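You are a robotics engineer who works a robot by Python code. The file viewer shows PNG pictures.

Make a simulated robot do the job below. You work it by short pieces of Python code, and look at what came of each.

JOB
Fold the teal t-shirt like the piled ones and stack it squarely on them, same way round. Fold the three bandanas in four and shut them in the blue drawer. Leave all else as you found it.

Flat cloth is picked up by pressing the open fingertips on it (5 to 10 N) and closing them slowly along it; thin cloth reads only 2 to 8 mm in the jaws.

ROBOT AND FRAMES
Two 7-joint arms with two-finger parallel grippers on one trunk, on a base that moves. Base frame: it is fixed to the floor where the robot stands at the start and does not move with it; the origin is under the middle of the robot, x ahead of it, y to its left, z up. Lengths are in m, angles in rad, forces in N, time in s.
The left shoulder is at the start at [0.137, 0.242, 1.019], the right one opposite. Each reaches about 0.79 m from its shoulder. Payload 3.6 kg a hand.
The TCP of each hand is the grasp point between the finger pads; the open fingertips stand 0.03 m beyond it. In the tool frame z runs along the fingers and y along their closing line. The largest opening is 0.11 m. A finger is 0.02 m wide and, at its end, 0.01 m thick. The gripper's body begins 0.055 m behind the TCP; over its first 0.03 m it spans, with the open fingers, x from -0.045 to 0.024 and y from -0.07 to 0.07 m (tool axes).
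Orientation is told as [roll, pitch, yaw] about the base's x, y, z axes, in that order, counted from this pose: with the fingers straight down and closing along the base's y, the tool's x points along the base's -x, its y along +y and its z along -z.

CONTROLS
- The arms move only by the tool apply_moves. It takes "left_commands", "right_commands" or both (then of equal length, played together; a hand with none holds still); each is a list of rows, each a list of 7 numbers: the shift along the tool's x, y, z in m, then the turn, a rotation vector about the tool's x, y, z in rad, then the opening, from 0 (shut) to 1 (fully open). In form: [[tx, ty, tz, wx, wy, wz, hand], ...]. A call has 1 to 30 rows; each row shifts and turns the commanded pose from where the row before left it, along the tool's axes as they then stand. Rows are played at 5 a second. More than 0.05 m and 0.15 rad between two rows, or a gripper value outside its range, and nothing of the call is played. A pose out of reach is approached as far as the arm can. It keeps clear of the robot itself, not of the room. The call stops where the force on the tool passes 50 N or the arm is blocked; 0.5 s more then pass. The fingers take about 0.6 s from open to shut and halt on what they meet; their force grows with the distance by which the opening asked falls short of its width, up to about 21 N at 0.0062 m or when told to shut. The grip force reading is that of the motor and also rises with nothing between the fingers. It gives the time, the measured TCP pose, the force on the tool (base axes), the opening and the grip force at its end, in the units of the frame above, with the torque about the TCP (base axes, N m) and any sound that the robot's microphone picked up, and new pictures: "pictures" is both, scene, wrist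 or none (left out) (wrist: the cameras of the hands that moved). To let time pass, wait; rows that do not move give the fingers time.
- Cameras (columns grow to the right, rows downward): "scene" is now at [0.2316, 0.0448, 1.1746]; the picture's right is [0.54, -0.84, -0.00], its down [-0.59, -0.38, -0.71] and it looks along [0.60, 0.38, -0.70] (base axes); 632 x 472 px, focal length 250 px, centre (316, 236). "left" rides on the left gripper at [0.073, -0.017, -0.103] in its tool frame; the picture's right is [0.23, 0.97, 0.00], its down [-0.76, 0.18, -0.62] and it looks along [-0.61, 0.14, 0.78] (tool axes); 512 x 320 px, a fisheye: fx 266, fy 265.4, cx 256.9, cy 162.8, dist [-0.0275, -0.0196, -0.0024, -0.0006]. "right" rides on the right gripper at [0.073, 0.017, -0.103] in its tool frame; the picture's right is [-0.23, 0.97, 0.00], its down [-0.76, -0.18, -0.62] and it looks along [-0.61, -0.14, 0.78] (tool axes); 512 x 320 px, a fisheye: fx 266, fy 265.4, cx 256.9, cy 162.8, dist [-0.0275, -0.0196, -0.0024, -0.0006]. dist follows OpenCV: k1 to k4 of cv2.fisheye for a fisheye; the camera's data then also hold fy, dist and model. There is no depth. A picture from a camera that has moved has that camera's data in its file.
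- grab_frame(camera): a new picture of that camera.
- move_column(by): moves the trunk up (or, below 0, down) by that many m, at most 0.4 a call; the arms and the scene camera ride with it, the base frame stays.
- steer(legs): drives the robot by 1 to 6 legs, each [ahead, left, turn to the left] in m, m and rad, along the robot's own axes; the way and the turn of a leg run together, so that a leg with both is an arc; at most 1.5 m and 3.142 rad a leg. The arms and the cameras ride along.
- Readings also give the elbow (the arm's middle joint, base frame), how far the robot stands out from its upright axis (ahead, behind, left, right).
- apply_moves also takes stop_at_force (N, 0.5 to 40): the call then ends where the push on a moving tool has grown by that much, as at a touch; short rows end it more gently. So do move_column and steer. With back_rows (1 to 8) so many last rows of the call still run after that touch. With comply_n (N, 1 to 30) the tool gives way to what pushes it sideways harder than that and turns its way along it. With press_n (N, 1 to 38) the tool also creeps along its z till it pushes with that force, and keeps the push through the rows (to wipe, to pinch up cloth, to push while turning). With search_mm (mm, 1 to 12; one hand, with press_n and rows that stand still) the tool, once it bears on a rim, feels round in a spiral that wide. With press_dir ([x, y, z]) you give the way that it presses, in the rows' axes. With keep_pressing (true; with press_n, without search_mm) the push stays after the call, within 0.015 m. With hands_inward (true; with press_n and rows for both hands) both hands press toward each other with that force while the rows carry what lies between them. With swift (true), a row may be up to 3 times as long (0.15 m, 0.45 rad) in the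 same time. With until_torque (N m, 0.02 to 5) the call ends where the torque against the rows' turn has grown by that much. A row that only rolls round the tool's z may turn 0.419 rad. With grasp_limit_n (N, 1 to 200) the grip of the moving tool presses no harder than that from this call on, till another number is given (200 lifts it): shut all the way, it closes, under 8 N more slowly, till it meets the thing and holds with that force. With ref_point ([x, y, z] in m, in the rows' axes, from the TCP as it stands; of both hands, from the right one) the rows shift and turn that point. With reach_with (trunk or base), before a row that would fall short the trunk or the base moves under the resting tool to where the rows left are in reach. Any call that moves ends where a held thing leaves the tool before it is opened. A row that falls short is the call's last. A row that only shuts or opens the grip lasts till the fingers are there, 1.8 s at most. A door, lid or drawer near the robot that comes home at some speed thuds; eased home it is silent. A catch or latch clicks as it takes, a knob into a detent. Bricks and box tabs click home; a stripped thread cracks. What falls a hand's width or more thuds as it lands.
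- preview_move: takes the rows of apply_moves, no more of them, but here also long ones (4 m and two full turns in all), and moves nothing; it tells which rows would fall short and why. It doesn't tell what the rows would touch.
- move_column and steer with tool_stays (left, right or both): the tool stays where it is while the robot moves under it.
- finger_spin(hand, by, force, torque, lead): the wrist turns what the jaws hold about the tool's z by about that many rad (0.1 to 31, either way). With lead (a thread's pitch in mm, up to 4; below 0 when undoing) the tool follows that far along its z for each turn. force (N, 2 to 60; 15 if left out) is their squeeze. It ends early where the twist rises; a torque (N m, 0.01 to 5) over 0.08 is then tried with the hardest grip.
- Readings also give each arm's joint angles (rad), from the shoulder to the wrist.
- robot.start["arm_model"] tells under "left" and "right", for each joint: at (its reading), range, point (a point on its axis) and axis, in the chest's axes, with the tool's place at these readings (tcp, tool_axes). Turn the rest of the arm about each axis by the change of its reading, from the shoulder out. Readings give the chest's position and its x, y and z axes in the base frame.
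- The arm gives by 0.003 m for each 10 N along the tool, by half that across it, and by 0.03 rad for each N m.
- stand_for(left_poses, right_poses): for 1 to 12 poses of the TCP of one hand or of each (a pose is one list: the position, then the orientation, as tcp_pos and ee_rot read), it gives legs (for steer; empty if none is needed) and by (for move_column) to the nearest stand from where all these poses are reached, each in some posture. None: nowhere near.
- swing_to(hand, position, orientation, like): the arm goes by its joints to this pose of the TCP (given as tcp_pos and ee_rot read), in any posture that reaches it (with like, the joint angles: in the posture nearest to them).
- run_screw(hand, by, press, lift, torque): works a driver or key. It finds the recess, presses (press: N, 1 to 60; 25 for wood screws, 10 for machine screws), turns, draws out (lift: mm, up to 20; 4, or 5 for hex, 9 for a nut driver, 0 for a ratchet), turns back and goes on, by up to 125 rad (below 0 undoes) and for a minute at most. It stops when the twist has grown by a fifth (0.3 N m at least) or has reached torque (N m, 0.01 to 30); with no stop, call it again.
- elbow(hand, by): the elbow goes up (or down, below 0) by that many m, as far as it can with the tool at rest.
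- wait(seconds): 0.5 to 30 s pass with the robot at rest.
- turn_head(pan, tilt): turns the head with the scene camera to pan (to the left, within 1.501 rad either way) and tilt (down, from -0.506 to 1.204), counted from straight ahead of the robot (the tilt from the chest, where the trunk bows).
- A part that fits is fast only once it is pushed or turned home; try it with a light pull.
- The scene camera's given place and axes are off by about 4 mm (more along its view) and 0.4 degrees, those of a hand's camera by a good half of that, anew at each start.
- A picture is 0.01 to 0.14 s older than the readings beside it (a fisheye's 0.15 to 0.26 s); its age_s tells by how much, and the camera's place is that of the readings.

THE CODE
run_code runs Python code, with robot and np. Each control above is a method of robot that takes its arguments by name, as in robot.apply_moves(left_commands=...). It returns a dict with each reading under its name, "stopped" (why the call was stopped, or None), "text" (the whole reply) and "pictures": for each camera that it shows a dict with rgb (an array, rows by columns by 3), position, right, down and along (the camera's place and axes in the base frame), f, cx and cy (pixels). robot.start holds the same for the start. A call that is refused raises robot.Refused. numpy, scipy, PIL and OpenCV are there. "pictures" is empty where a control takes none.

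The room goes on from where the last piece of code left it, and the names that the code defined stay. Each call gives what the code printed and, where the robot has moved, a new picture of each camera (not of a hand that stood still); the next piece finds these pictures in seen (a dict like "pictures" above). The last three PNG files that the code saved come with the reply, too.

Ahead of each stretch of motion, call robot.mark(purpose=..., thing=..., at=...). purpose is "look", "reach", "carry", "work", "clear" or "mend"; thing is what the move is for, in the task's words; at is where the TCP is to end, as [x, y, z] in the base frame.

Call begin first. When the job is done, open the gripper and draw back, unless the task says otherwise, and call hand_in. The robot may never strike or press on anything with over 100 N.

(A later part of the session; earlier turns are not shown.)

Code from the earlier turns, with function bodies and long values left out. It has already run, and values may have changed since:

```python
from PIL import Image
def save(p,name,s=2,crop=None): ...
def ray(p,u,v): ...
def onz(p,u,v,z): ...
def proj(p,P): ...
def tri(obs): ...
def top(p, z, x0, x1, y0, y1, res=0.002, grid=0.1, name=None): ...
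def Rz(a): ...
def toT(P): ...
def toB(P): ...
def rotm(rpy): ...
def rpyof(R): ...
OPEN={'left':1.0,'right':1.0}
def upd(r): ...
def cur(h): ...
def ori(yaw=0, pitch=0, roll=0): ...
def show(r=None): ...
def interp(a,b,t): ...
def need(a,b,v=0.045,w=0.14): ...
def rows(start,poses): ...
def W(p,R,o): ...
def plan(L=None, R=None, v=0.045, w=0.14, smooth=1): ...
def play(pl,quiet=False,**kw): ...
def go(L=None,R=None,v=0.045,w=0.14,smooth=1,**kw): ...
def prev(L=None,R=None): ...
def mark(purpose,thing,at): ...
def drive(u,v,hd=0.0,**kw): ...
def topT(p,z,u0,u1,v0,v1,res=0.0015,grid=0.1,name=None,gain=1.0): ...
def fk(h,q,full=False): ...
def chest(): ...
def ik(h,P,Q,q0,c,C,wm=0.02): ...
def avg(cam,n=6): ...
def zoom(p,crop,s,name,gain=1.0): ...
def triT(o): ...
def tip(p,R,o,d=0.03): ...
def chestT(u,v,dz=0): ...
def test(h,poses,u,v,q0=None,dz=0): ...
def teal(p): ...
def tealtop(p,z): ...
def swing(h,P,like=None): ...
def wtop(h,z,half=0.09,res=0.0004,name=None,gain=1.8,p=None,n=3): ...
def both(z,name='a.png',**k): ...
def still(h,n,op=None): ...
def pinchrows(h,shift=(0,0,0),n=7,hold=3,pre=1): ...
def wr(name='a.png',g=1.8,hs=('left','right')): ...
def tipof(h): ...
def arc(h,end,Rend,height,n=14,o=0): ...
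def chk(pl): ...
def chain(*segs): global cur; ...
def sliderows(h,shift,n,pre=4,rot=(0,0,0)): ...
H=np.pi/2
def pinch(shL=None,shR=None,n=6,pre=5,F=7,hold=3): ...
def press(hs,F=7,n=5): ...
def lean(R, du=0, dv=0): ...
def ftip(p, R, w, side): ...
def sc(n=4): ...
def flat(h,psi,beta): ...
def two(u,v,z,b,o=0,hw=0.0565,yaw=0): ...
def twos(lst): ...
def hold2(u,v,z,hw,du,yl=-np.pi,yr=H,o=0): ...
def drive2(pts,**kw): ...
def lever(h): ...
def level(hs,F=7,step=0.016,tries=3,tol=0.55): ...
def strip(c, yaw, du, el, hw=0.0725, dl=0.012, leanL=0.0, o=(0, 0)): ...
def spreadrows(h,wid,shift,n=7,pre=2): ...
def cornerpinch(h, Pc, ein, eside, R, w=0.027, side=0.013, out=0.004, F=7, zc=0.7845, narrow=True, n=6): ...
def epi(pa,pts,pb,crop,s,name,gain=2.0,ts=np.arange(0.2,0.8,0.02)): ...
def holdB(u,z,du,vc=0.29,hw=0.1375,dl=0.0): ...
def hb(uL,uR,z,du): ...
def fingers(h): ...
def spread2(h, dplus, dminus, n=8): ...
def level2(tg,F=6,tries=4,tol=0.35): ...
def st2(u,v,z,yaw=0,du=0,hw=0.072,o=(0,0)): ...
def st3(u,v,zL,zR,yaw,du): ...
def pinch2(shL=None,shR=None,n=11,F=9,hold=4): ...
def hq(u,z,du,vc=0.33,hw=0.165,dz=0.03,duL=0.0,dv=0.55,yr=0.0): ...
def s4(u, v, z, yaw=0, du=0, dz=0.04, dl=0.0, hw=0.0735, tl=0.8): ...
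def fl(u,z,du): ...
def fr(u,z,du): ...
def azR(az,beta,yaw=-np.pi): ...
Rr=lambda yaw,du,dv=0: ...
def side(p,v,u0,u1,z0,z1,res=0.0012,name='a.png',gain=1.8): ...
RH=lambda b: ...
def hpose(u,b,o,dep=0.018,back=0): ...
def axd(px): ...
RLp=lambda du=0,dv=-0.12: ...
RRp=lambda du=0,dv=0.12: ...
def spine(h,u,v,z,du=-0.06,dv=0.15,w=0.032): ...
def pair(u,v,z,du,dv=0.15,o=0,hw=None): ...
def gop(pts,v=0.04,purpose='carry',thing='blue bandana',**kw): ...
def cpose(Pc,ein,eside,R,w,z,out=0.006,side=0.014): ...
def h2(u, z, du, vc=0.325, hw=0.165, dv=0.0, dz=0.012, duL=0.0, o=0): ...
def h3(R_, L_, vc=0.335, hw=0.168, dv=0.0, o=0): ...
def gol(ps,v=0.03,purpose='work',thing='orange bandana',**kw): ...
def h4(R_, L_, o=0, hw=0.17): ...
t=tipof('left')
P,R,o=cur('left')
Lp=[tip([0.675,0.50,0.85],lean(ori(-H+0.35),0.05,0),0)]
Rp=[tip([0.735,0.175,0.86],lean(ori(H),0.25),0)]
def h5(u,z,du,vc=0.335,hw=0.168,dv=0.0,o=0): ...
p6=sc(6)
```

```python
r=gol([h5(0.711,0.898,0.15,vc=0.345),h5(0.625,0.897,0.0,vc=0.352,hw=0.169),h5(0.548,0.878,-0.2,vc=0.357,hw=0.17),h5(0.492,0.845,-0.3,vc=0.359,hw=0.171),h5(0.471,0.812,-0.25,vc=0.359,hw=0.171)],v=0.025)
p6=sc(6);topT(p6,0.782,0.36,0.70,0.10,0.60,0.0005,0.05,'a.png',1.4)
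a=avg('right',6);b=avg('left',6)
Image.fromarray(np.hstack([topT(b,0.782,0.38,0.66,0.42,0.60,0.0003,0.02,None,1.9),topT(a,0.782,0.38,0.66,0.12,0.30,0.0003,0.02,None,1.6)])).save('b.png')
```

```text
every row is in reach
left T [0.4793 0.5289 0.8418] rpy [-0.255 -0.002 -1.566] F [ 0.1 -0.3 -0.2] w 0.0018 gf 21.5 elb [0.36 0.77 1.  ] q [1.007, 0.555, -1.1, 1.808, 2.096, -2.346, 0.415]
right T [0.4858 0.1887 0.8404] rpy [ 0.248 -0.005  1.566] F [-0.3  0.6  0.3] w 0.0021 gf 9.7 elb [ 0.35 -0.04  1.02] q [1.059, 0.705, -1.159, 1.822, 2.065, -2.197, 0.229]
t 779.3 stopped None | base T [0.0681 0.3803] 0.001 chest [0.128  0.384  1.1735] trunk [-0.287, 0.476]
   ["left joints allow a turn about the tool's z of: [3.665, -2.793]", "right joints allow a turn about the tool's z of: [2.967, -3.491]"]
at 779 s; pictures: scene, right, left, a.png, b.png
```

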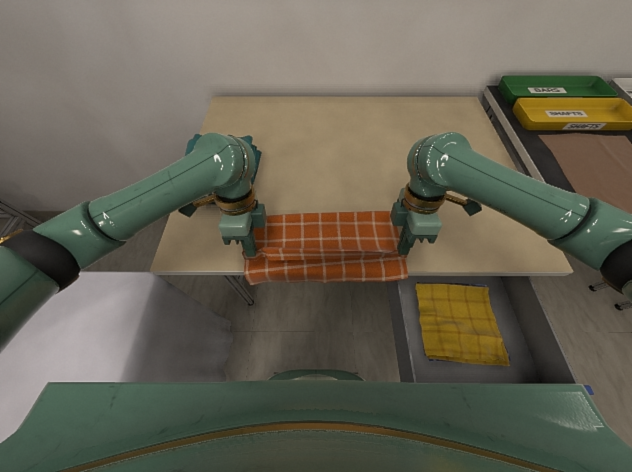

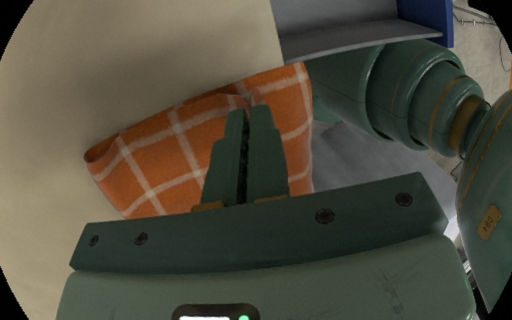

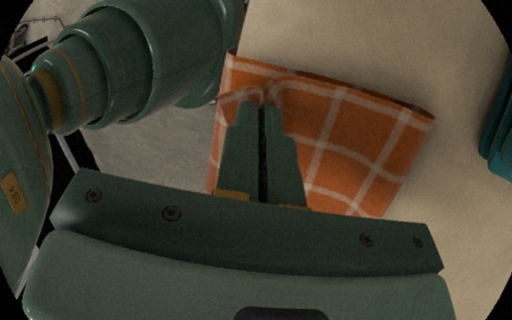

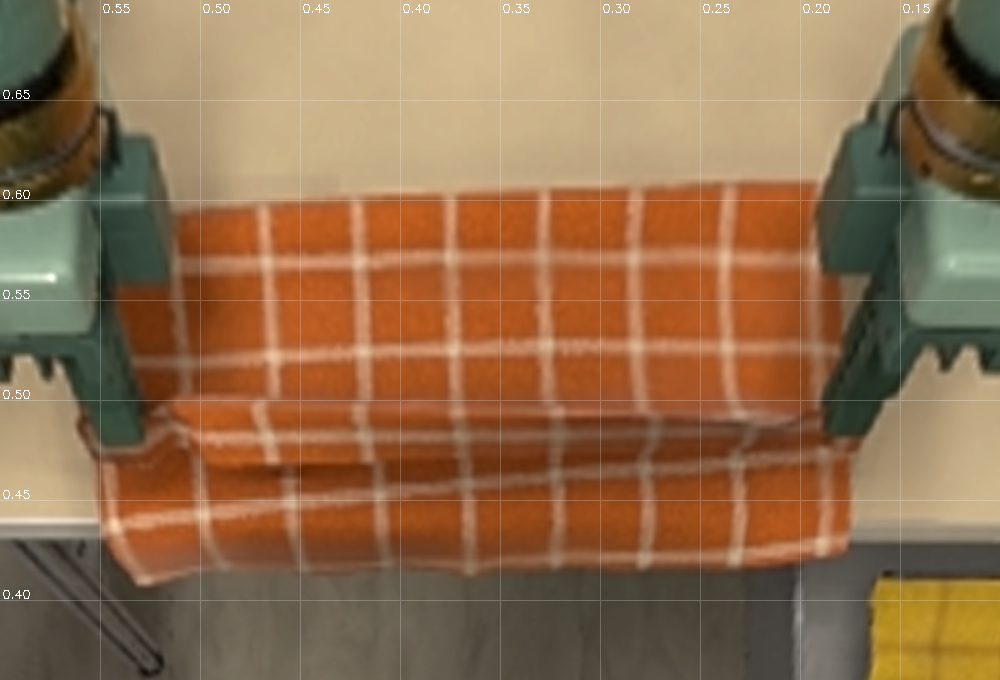

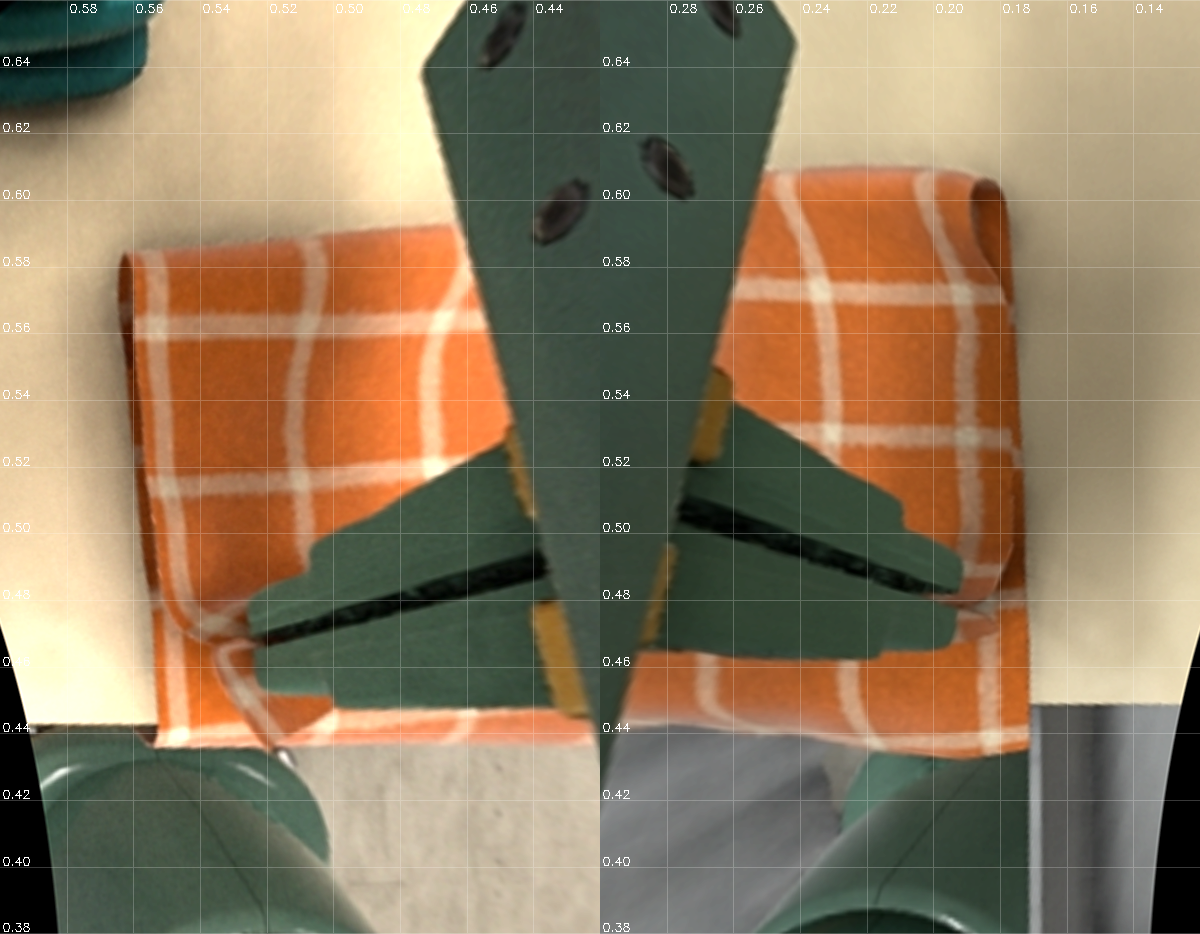

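```python
r=gol([h3((0.52,0.88,-0.2),(0.52,0.875,-0.2),vc=0.357,hw=0.169),h3((0.62,0.925,0.0),(0.625,0.915,0.0),vc=0.35,hw=0.168),h3((0.69,0.908,0.13),(0.715,0.89,0.17),vc=0.338,hw=0.168)],v=0.028,purpose='mend')
p6=sc(6);topT(p6,0.782,0.36,0.80,0.08,0.60,0.0005,0.05,'a.png',1.4);wr('b.png',1.6)
```

```text
every row is in reach
left T [0.7092 0.5056 0.9202] rpy [ 0.174  0.    -1.575] F [-0.7 -0.5  0.3] w 0.0018 gf 21.0 elb [0.43 0.65 1.05] q [1.264, 0.159, -0.826, 1.077, 1.442, -2.11, -0.246]
right T [0.6931 0.1709 0.9383] rpy [-0.127 -0.003  1.575] F [ 0.1 -0.   0. ] w 0.0021 gf 9.0 elb [0.42 0.03 1.07] q [1.307, 0.431, -0.923, 1.229, 1.71, -2.145, -0.25]
t 782.2 stopped None | base T [0.0681 0.3803] 0.001 chest [0.1281 0.3841 1.1735] trunk [-0.287, 0.476]
   ["left joints allow a turn about the tool's z of: [2.618, -3.316]", "right joints allow a turn about the tool's z of: [3.316, -2.618]"]
at 783 s; pictures: scene, right, left, a.png, b.png
```

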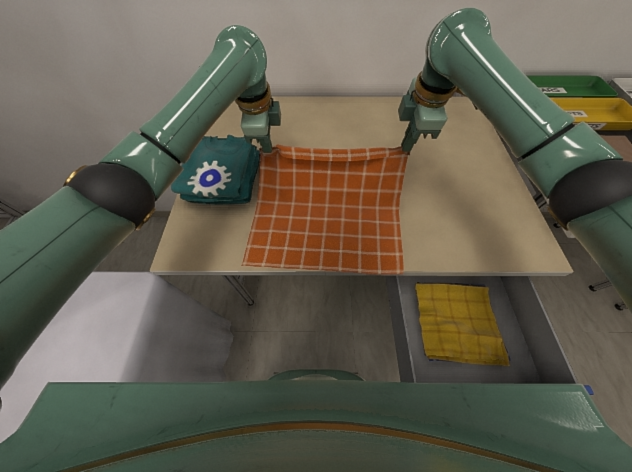

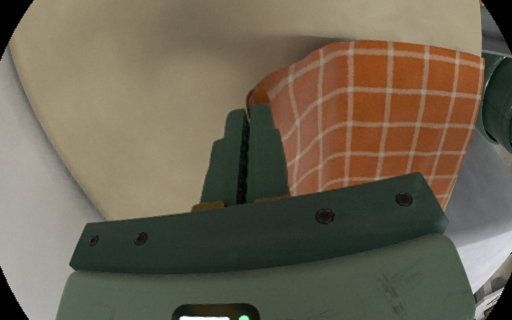

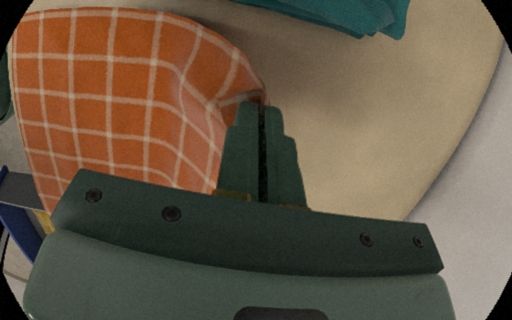

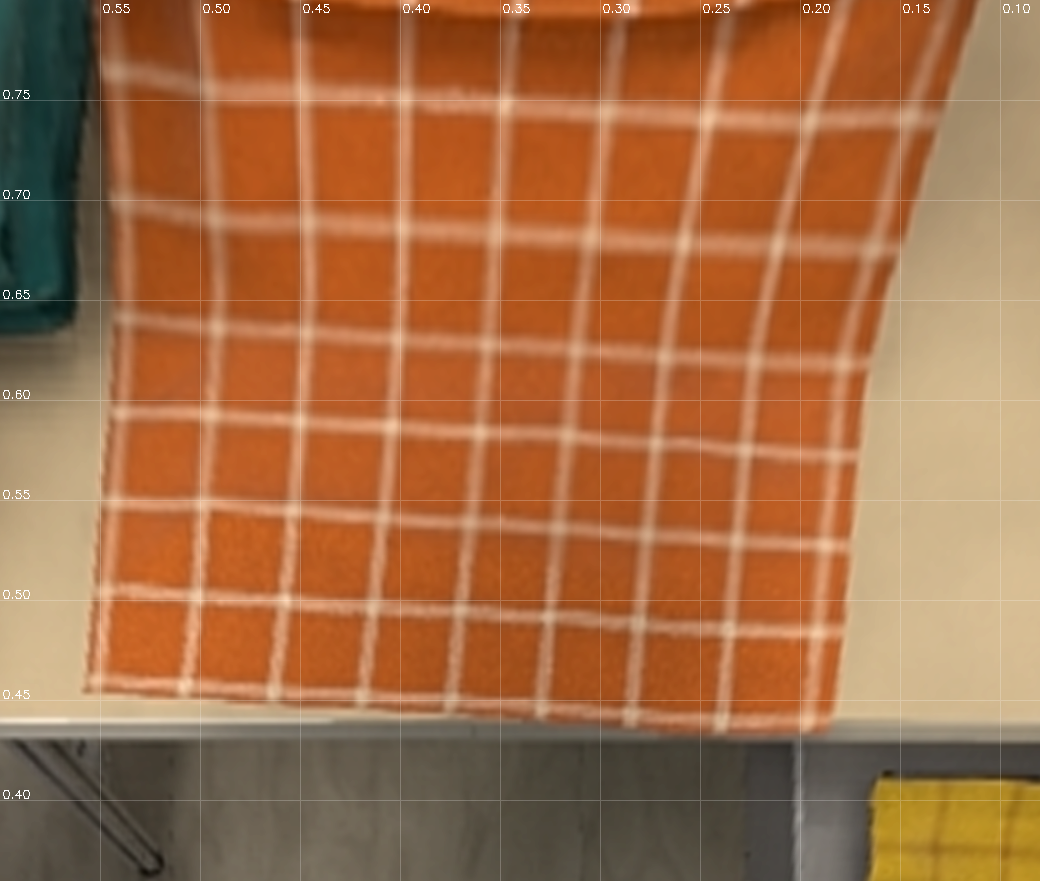

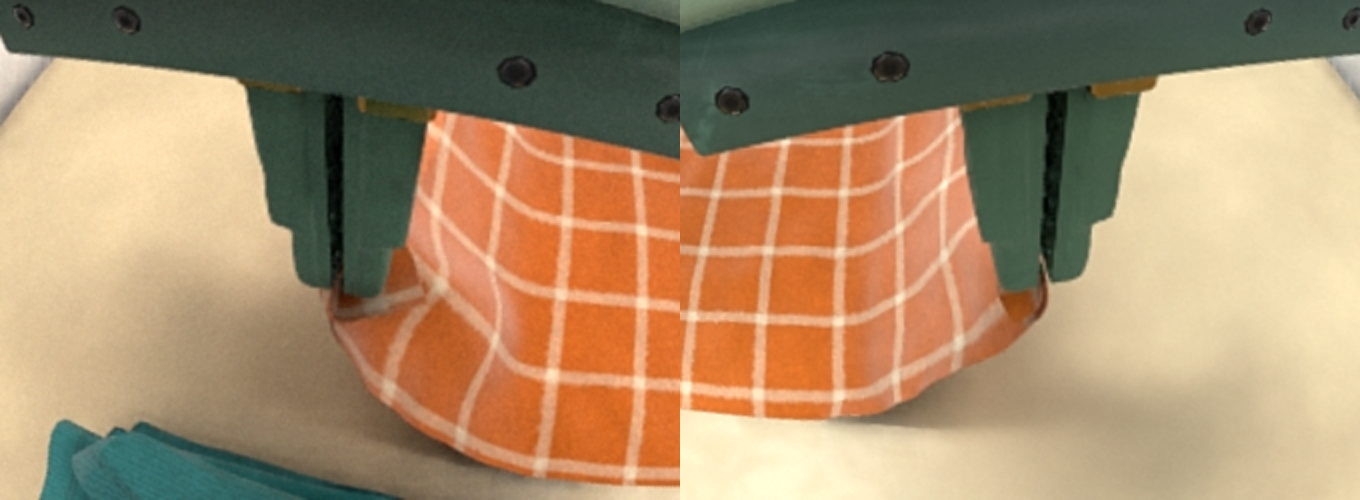

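```python
CO=np.array([0.442,0.371-0.013]);PH=-0.06
r=gol([h4((0.186,0.146,0.0),(0.186,0.13,0.0),hw=0.169),h4((0.11,0.127,-0.2),(0.118,0.111,-0.2),hw=0.169),h4((0.057,0.074,-0.3),(0.069,0.064,-0.3),hw=0.17),h4((0.034,0.033,-0.25),(0.051,0.031,-0.25),hw=0.17)],v=0.022)
p6=sc(6);topT(p6,0.782,0.36,0.70,0.10,0.60,0.0005,0.05,'a.png',1.4)
a=avg('right',6);b=avg('left',6)
Image.fromarray(np.hstack([topT(b,0.782,0.38,0.66,0.42,0.60,0.0003,0.02,None,1.9),topT(a,0.782,0.38,0.66,0.12,0.30,0.0003,0.02,None,1.6)])).save('b.png')
```

```text
every row is in reach
left T [0.5108 0.5267 0.8414] rpy [-0.25   0.    -1.627] F [-0.2 -0.9  0.1] w 0.0018 gf 21.1 elb [0.38 0.75 1.  ] q [1.042, 0.49, -1.086, 1.667, 2.084, -2.379, 0.297]
right T [0.4807 0.1874 0.8423] rpy [0.248 0.002 1.512] F [-0.3  0.8  0.2] w 0.0021 gf 9.3 elb [ 0.35 -0.04  1.02] q [1.026, 0.71, -1.122, 1.847, 2.072, -2.225, 0.304]
t 785.9 stopped None | base T [0.0681 0.3803] 0.001 chest [0.1276 0.384  1.1739] trunk [-0.287, 0.476]
   ["left joints allow a turn about the tool's z of: [3.491, -2.967]", "right joints allow a turn about the tool's z of: [2.967, -3.665]"]
at 786 s; pictures: scene, right, left, a.png, b.png
```

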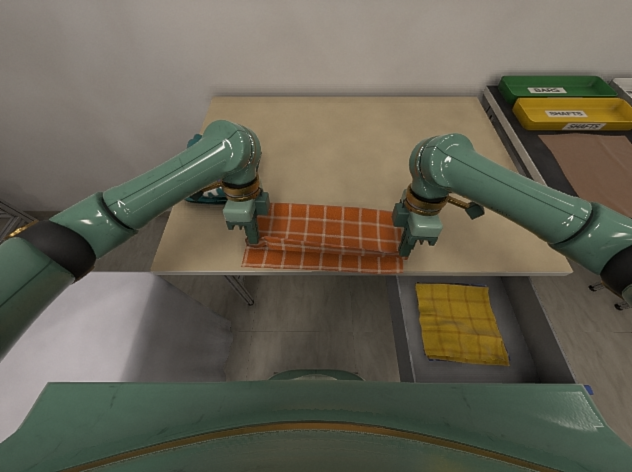

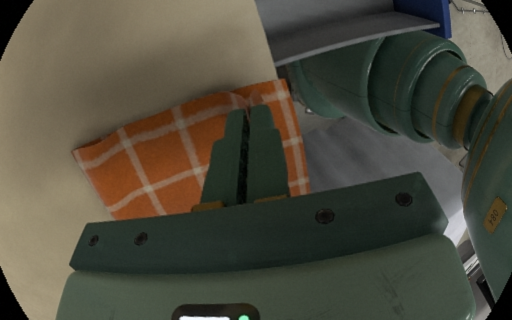

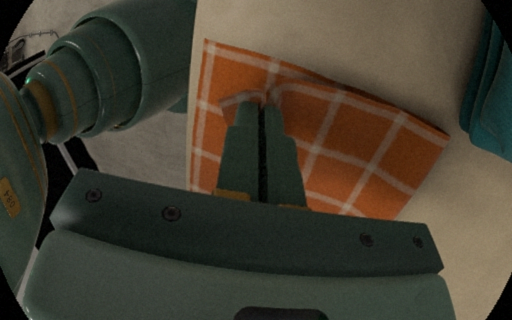

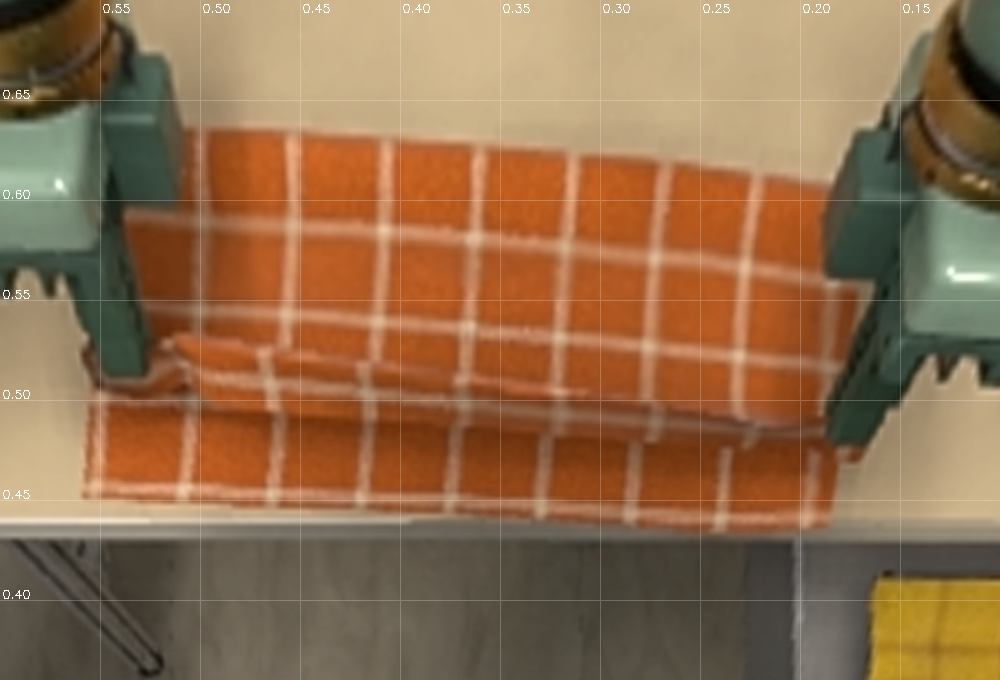

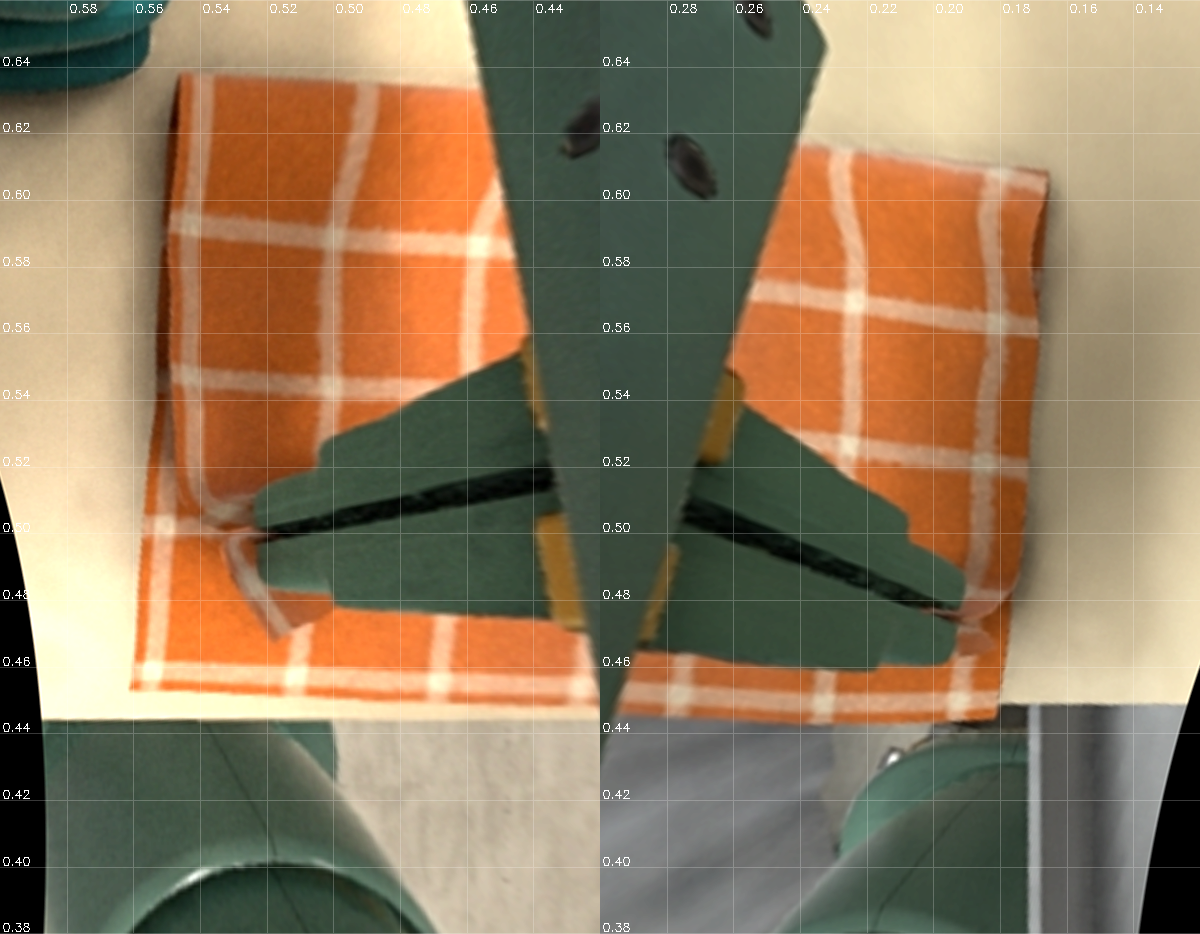

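```python
r=gol([h4((0.075,0.105,-0.2),(0.085,0.09,-0.2),hw=0.169),h4((0.165,0.148,0.0),(0.165,0.13,0.0),hw=0.168),h4((0.25,0.125,0.1),(0.24,0.117,0.1),hw=0.168)],v=0.03,purpose='mend',quiet=True)
r=gol([h4((0.186,0.135,0.0),(0.186,0.13,0.0),hw=0.169),h4((0.116,0.115,-0.2),(0.118,0.111,-0.2),hw=0.169),h4((0.066,0.067,-0.3),(0.069,0.064,-0.3),hw=0.17),h4((0.044,0.031,-0.25),(0.049,0.031,-0.25),hw=0.17)],v=0.022)
p6=sc(6);topT(p6,0.782,0.36,0.70,0.10,0.60,0.0005,0.05,'a.png',1.4)
a=avg('right',6);b=avg('left',6)
Image.fromarray(np.hstack([topT(b,0.782,0.38,0.66,0.42,0.60,0.0003,0.02,None,1.9),topT(a,0.782,0.38,0.66,0.12,0.30,0.0003,0.02,None,1.6)])).save('b.png')
```

```text
every row is in reach
every row is in reach
left T [0.509  0.5265 0.8409] rpy [-0.249  0.007 -1.63 ] F [ 0.2 -0.5 -0.2] w 0.0018 gf 20.5 elb [0.38 0.75 1.  ] q [1.049, 0.494, -1.101, 1.676, 2.084, -2.37, 0.3]
right T [0.4903 0.1886 0.8401] rpy [0.248 0.005 1.504] F [-0.2  0.5  0.2] w 0.0021 gf 9.6 elb [ 0.35 -0.04  1.01] q [1.021, 0.686, -1.1, 1.803, 2.068, -2.246, 0.297]
t 791.5 stopped None | base T [0.0681 0.3803] 0.001 chest [0.1279 0.384  1.1739] trunk [-0.287, 0.476]
   ["left joints allow a turn about the tool's z of: [3.491, -2.967]", "right joints allow a turn about the tool's z of: [2.967, -3.665]"]
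at 792 s; pictures: scene, right, a.png, b.png
```

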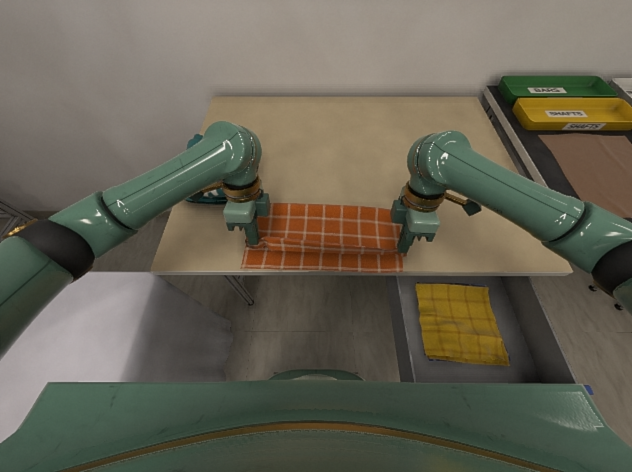

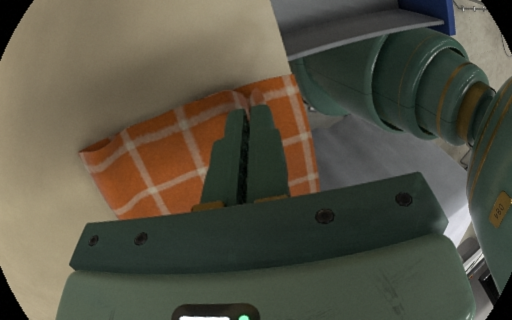

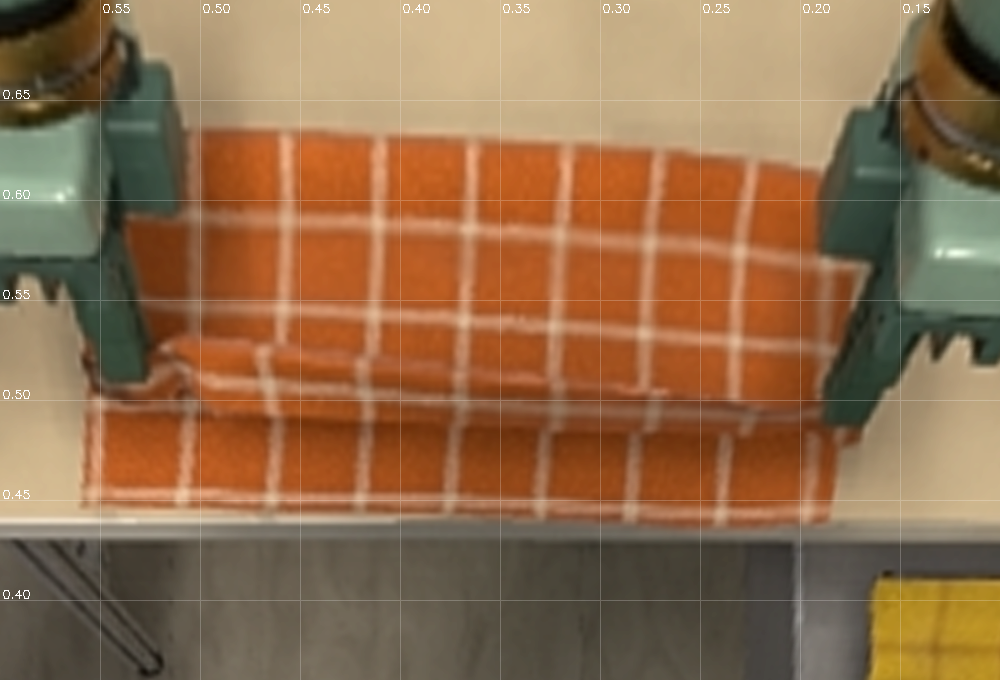

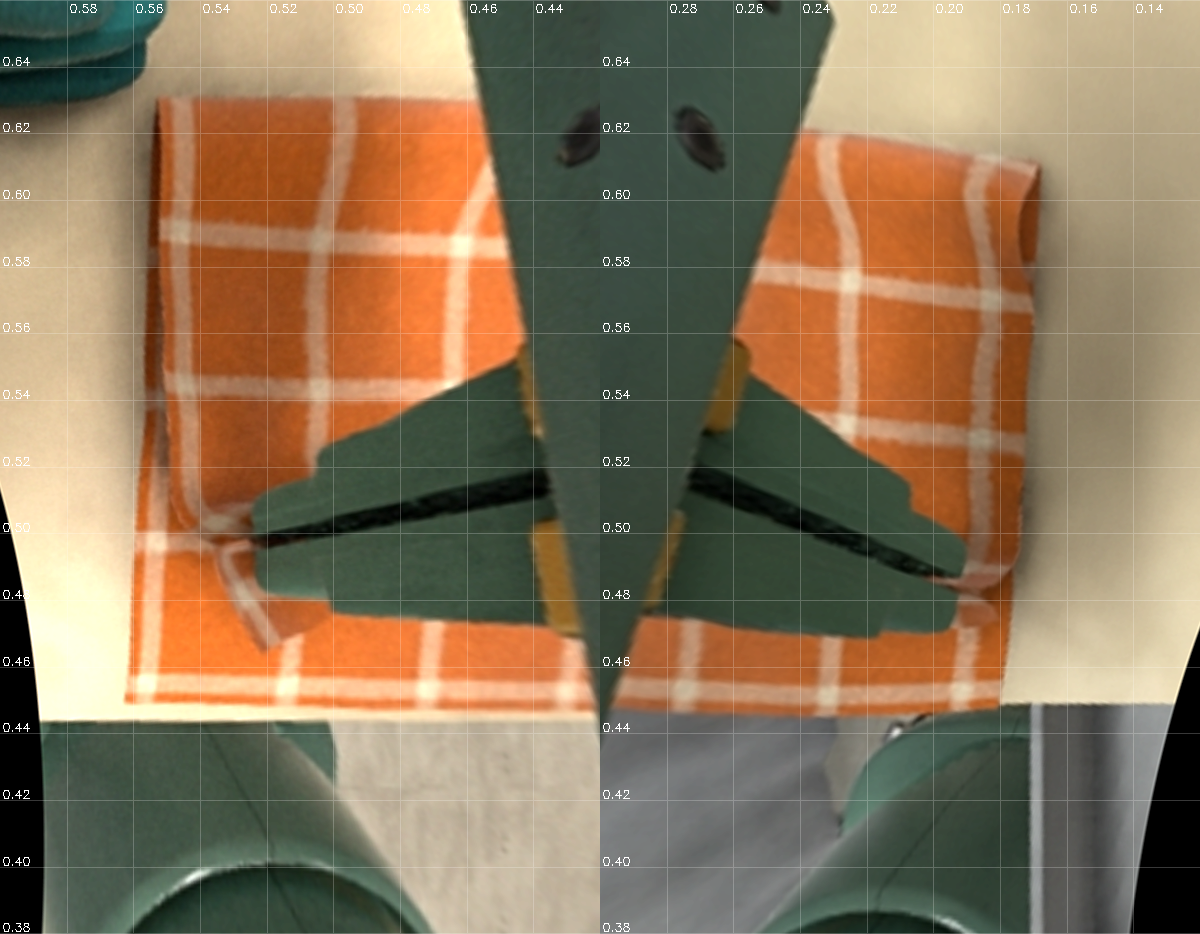

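```python
def h6(uR,uL,h,du,o=0,vR=0.189,vL=0.531):
    return tip([uL,vL,0.782+h],lean(ori(-H-0.04),du),o),tip([uR,vR,0.7805+h],lean(ori(H-0.04),du),o)
r=gol([h6(0.470,0.486,0.034,-0.5),h6(0.468,0.482,0.02,-0.45),h6(0.474,0.486,0.008,-0.2),h6(0.477,0.488,0.002,-0.015)],v=0.008)
p6=sc(6);topT(p6,0.782,0.36,0.70,0.10,0.60,0.0005,0.05,'a.png',1.4)
a=avg('right',6);b=avg('left',6)
Image.fromarray(np.hstack([topT(b,0.782,0.40,0.66,0.42,0.60,0.0003,0.02,None,1.9),topT(a,0.782,0.40,0.66,0.12,0.30,0.0003,0.02,None,1.6)])).save('b.png')
```

```text
every row is in reach
left T [0.4886 0.5309 0.8142] rpy [-0.016 -0.004 -1.61 ] F [-0.3 -0.9  0.7] w 0.0018 gf 21.5 elb [0.33 0.77 0.96] q [0.833, 0.559, -1.007, 1.915, 1.684, -2.234, 0.253]
right T [0.4774 0.1892 0.8132] rpy [ 0.013 -0.004  1.535] F [-0.8  0.7  2.1] w 0.0021 gf 9.2 elb [ 0.31 -0.05  0.98] q [0.817, 0.724, -1.011, 1.993, 1.67, -2.114, 0.223]
t 793.6 stopped None | base T [0.0681 0.3803] 0.001 chest [0.1277 0.3841 1.1739] trunk [-0.287, 0.476]
   ["left joints allow a turn about the tool's z of: [3.316, -2.793]", "right joints allow a turn about the tool's z of: [2.793, -3.142]"]
at 794 s; pictures: scene, right, left, a.png, b.png
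```

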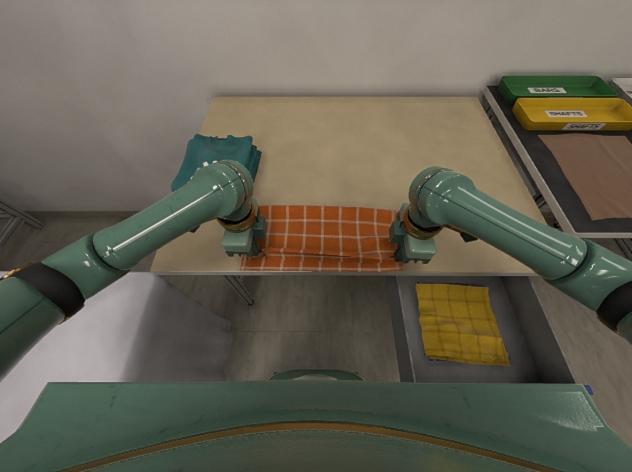

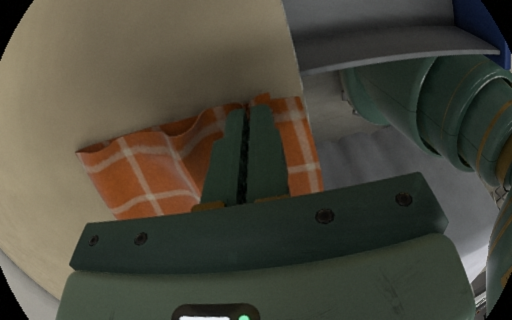

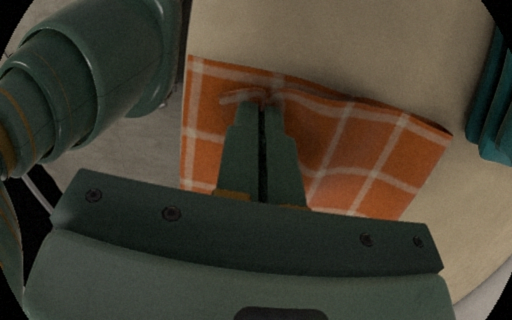

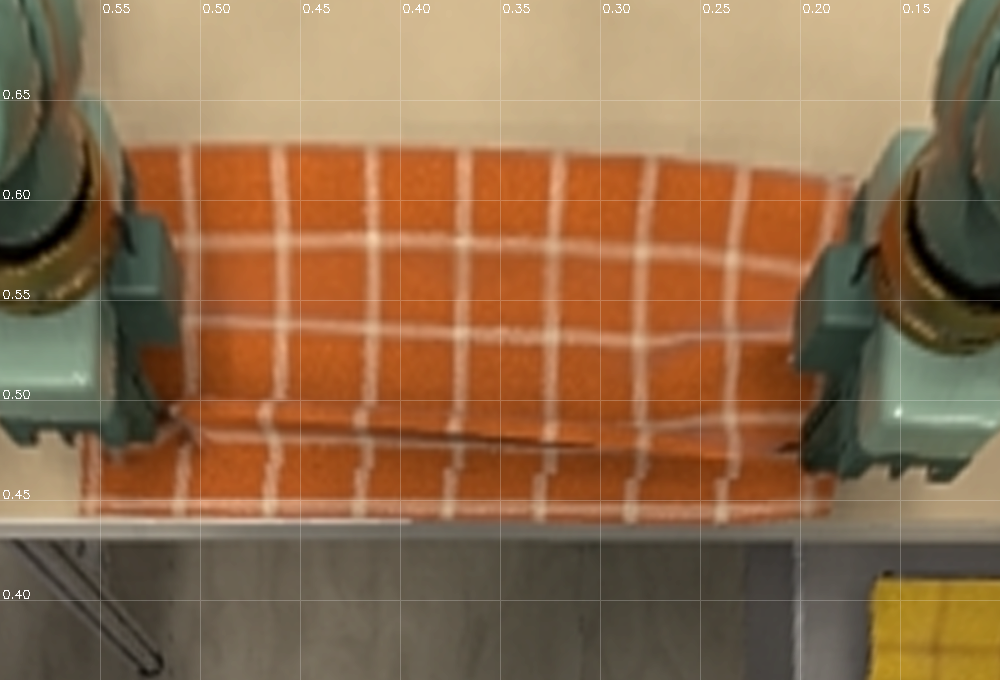

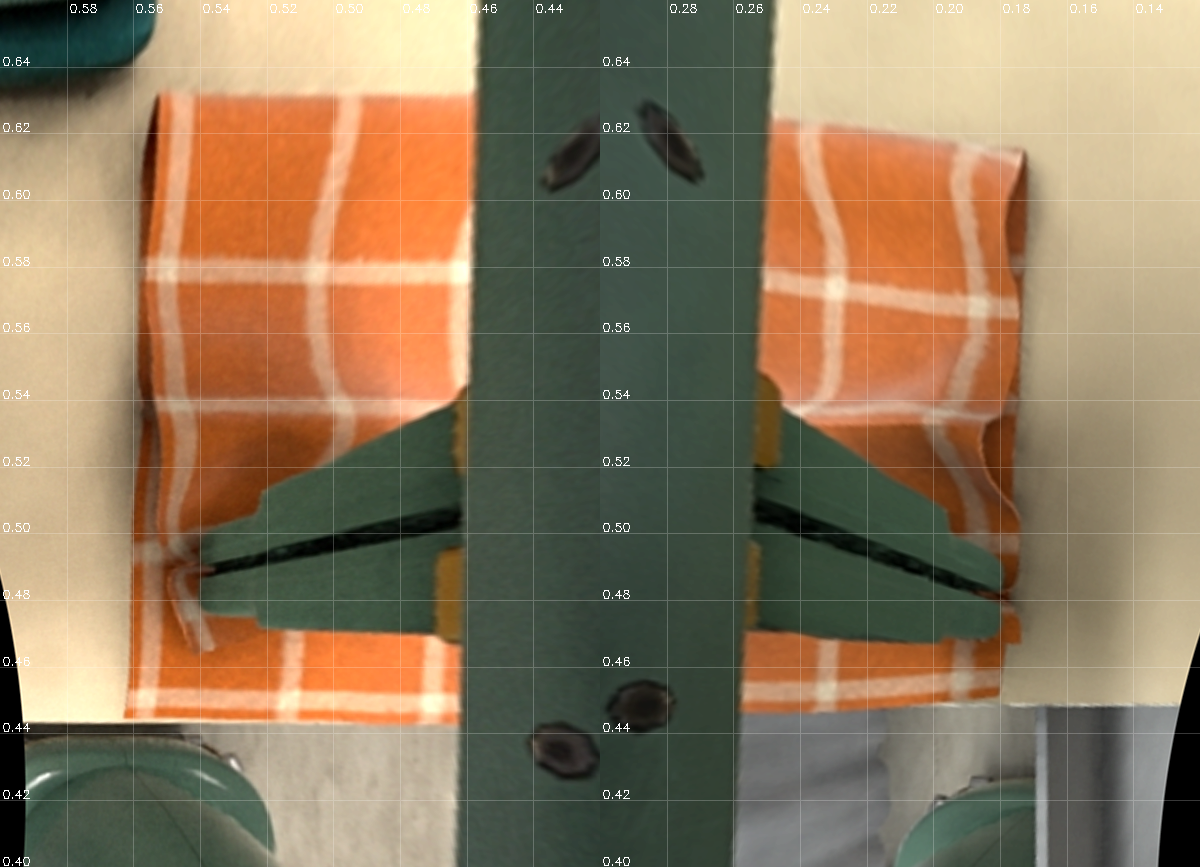

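```python
mark('work','orange bandana',cur('right')[0])
press(['left','right'],6,3)
rl,ol=spread2('left',(0,0),(-0.025,0.002),n=7);rr,orr=spread2('right',(-0.022,0.002),(0,0),n=7)
r=upd(robot.apply_moves(left_commands=rl,right_commands=rr,press_n=6));OPEN['left']=ol;OPEN['right']=orr
print([(r[h+'_width'],round(lever(h)[0],2),[f.round(4) for f in fingers(h)]) for h in('left','right')])
p6=sc(6);topT(p6,0.782,0.36,0.70,0.10,0.60,0.0005,0.05,'a.png',1.4)
a=avg('right',6);b=avg('left',6)
Image.fromarray(np.hstack([topT(b,0.782,0.40,0.66,0.42,0.60,0.0003,0.02,None,1.9),topT(a,0.782,0.40,0.66,0.12,0.30,0.0003,0.02,None,1.6)])).save('b.png')
```

```text
{'left': (array([0.4879, 0.5305, 0.7821]), 5.0), 'right': (array([0.4767, 0.1894, 0.7819]), 3.6)}
[(0.0265, 0.97, [array([0.4944, 0.5313, 0.7812]), array([0.458 , 0.5335, 0.7816])]), (0.024, -1.15, [array([0.4497, 0.1915, 0.7805]), array([0.4836, 0.189 , 0.7803])])]
at 796 s; pictures: scene, right, left, a.png, b.png
```

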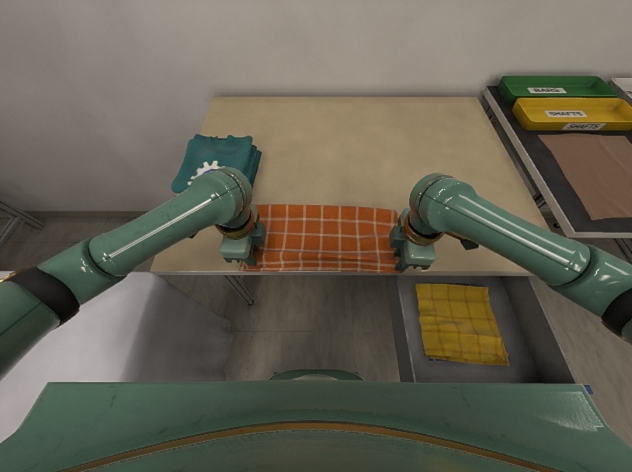

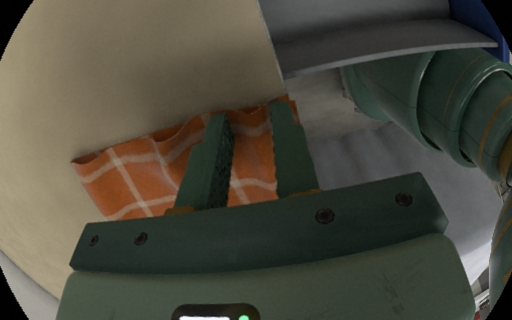

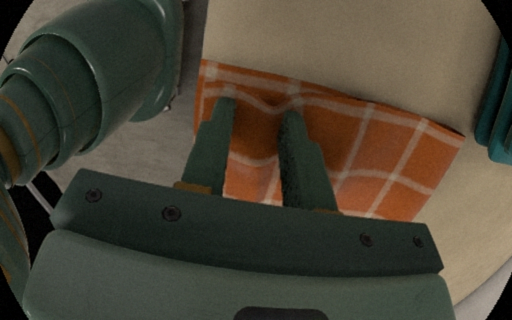

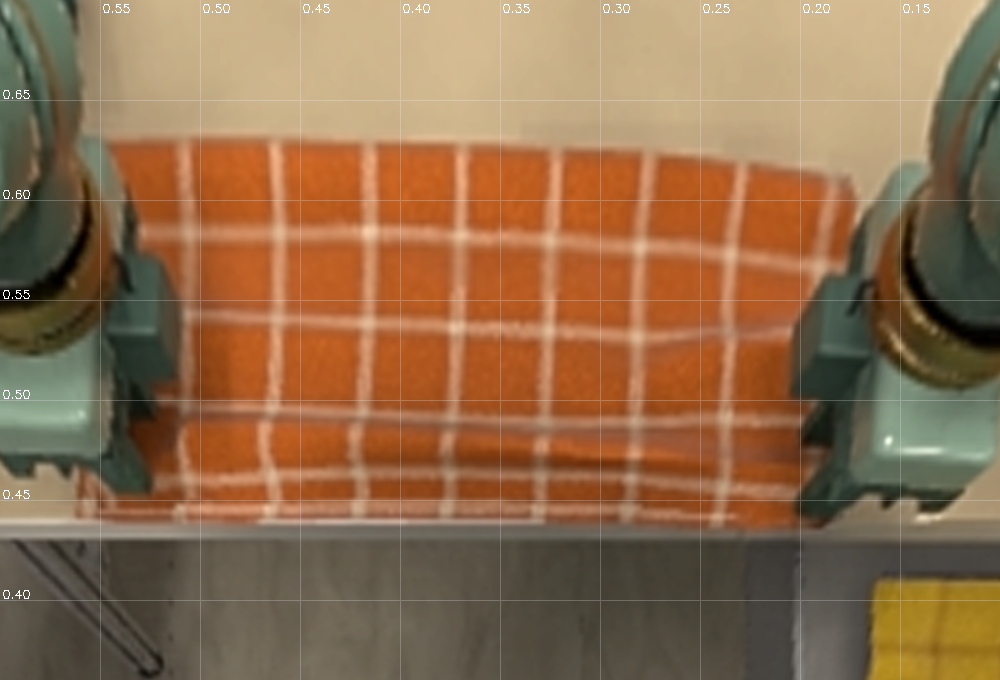

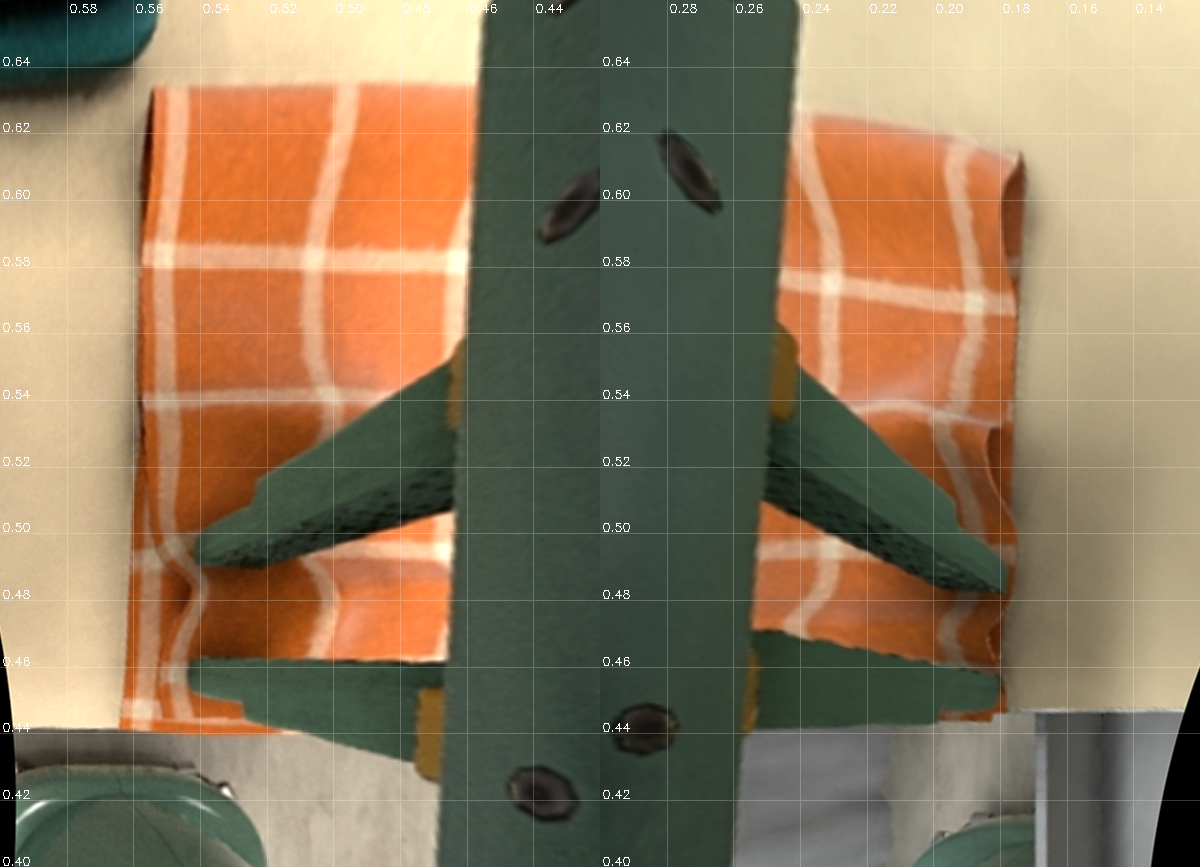

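```python
rl,ol=spread2('left',(0,0),(-0.012,0.0),n=3);rr,orr=spread2('right',(-0.009,0.0),(0,0),n=3)
r=upd(robot.apply_moves(left_commands=rl,right_commands=rr,press_n=6));OPEN['left']=ol;OPEN['right']=orr
rr=sliderows('right',(-0.023,0.001,0),6,pre=0)+still('right',1)
r=upd(robot.apply_moves(left_commands=still('left',len(rr)),right_commands=rr,press_n=6))
print([(r[h+'_width'],round(lever(h)[0],2),[f.round(4) for f in fingers(h)]) for h in('left','right')])
p6=sc(6);topT(p6,0.782,0.36,0.70,0.10,0.60,0.0005,0.05,'a.png',1.4)
a=avg('right',6);b=avg('left',6)
Image.fromarray(np.hstack([topT(b,0.782,0.40,0.66,0.42,0.60,0.0003,0.02,None,1.9),topT(a,0.782,0.40,0.66,0.12,0.30,0.0003,0.02,None,1.6)])).save('b.png')
```

```text
[(0.0384, 1.05, [array([0.4943, 0.5313, 0.7812]), array([0.4459, 0.5337, 0.7816])]), (0.0329, -1.28, [array([0.4183, 0.1925, 0.7803]), array([0.4612, 0.1899, 0.7803])])]
at 799 s; pictures: scene, right, left, a.png, b.png
```

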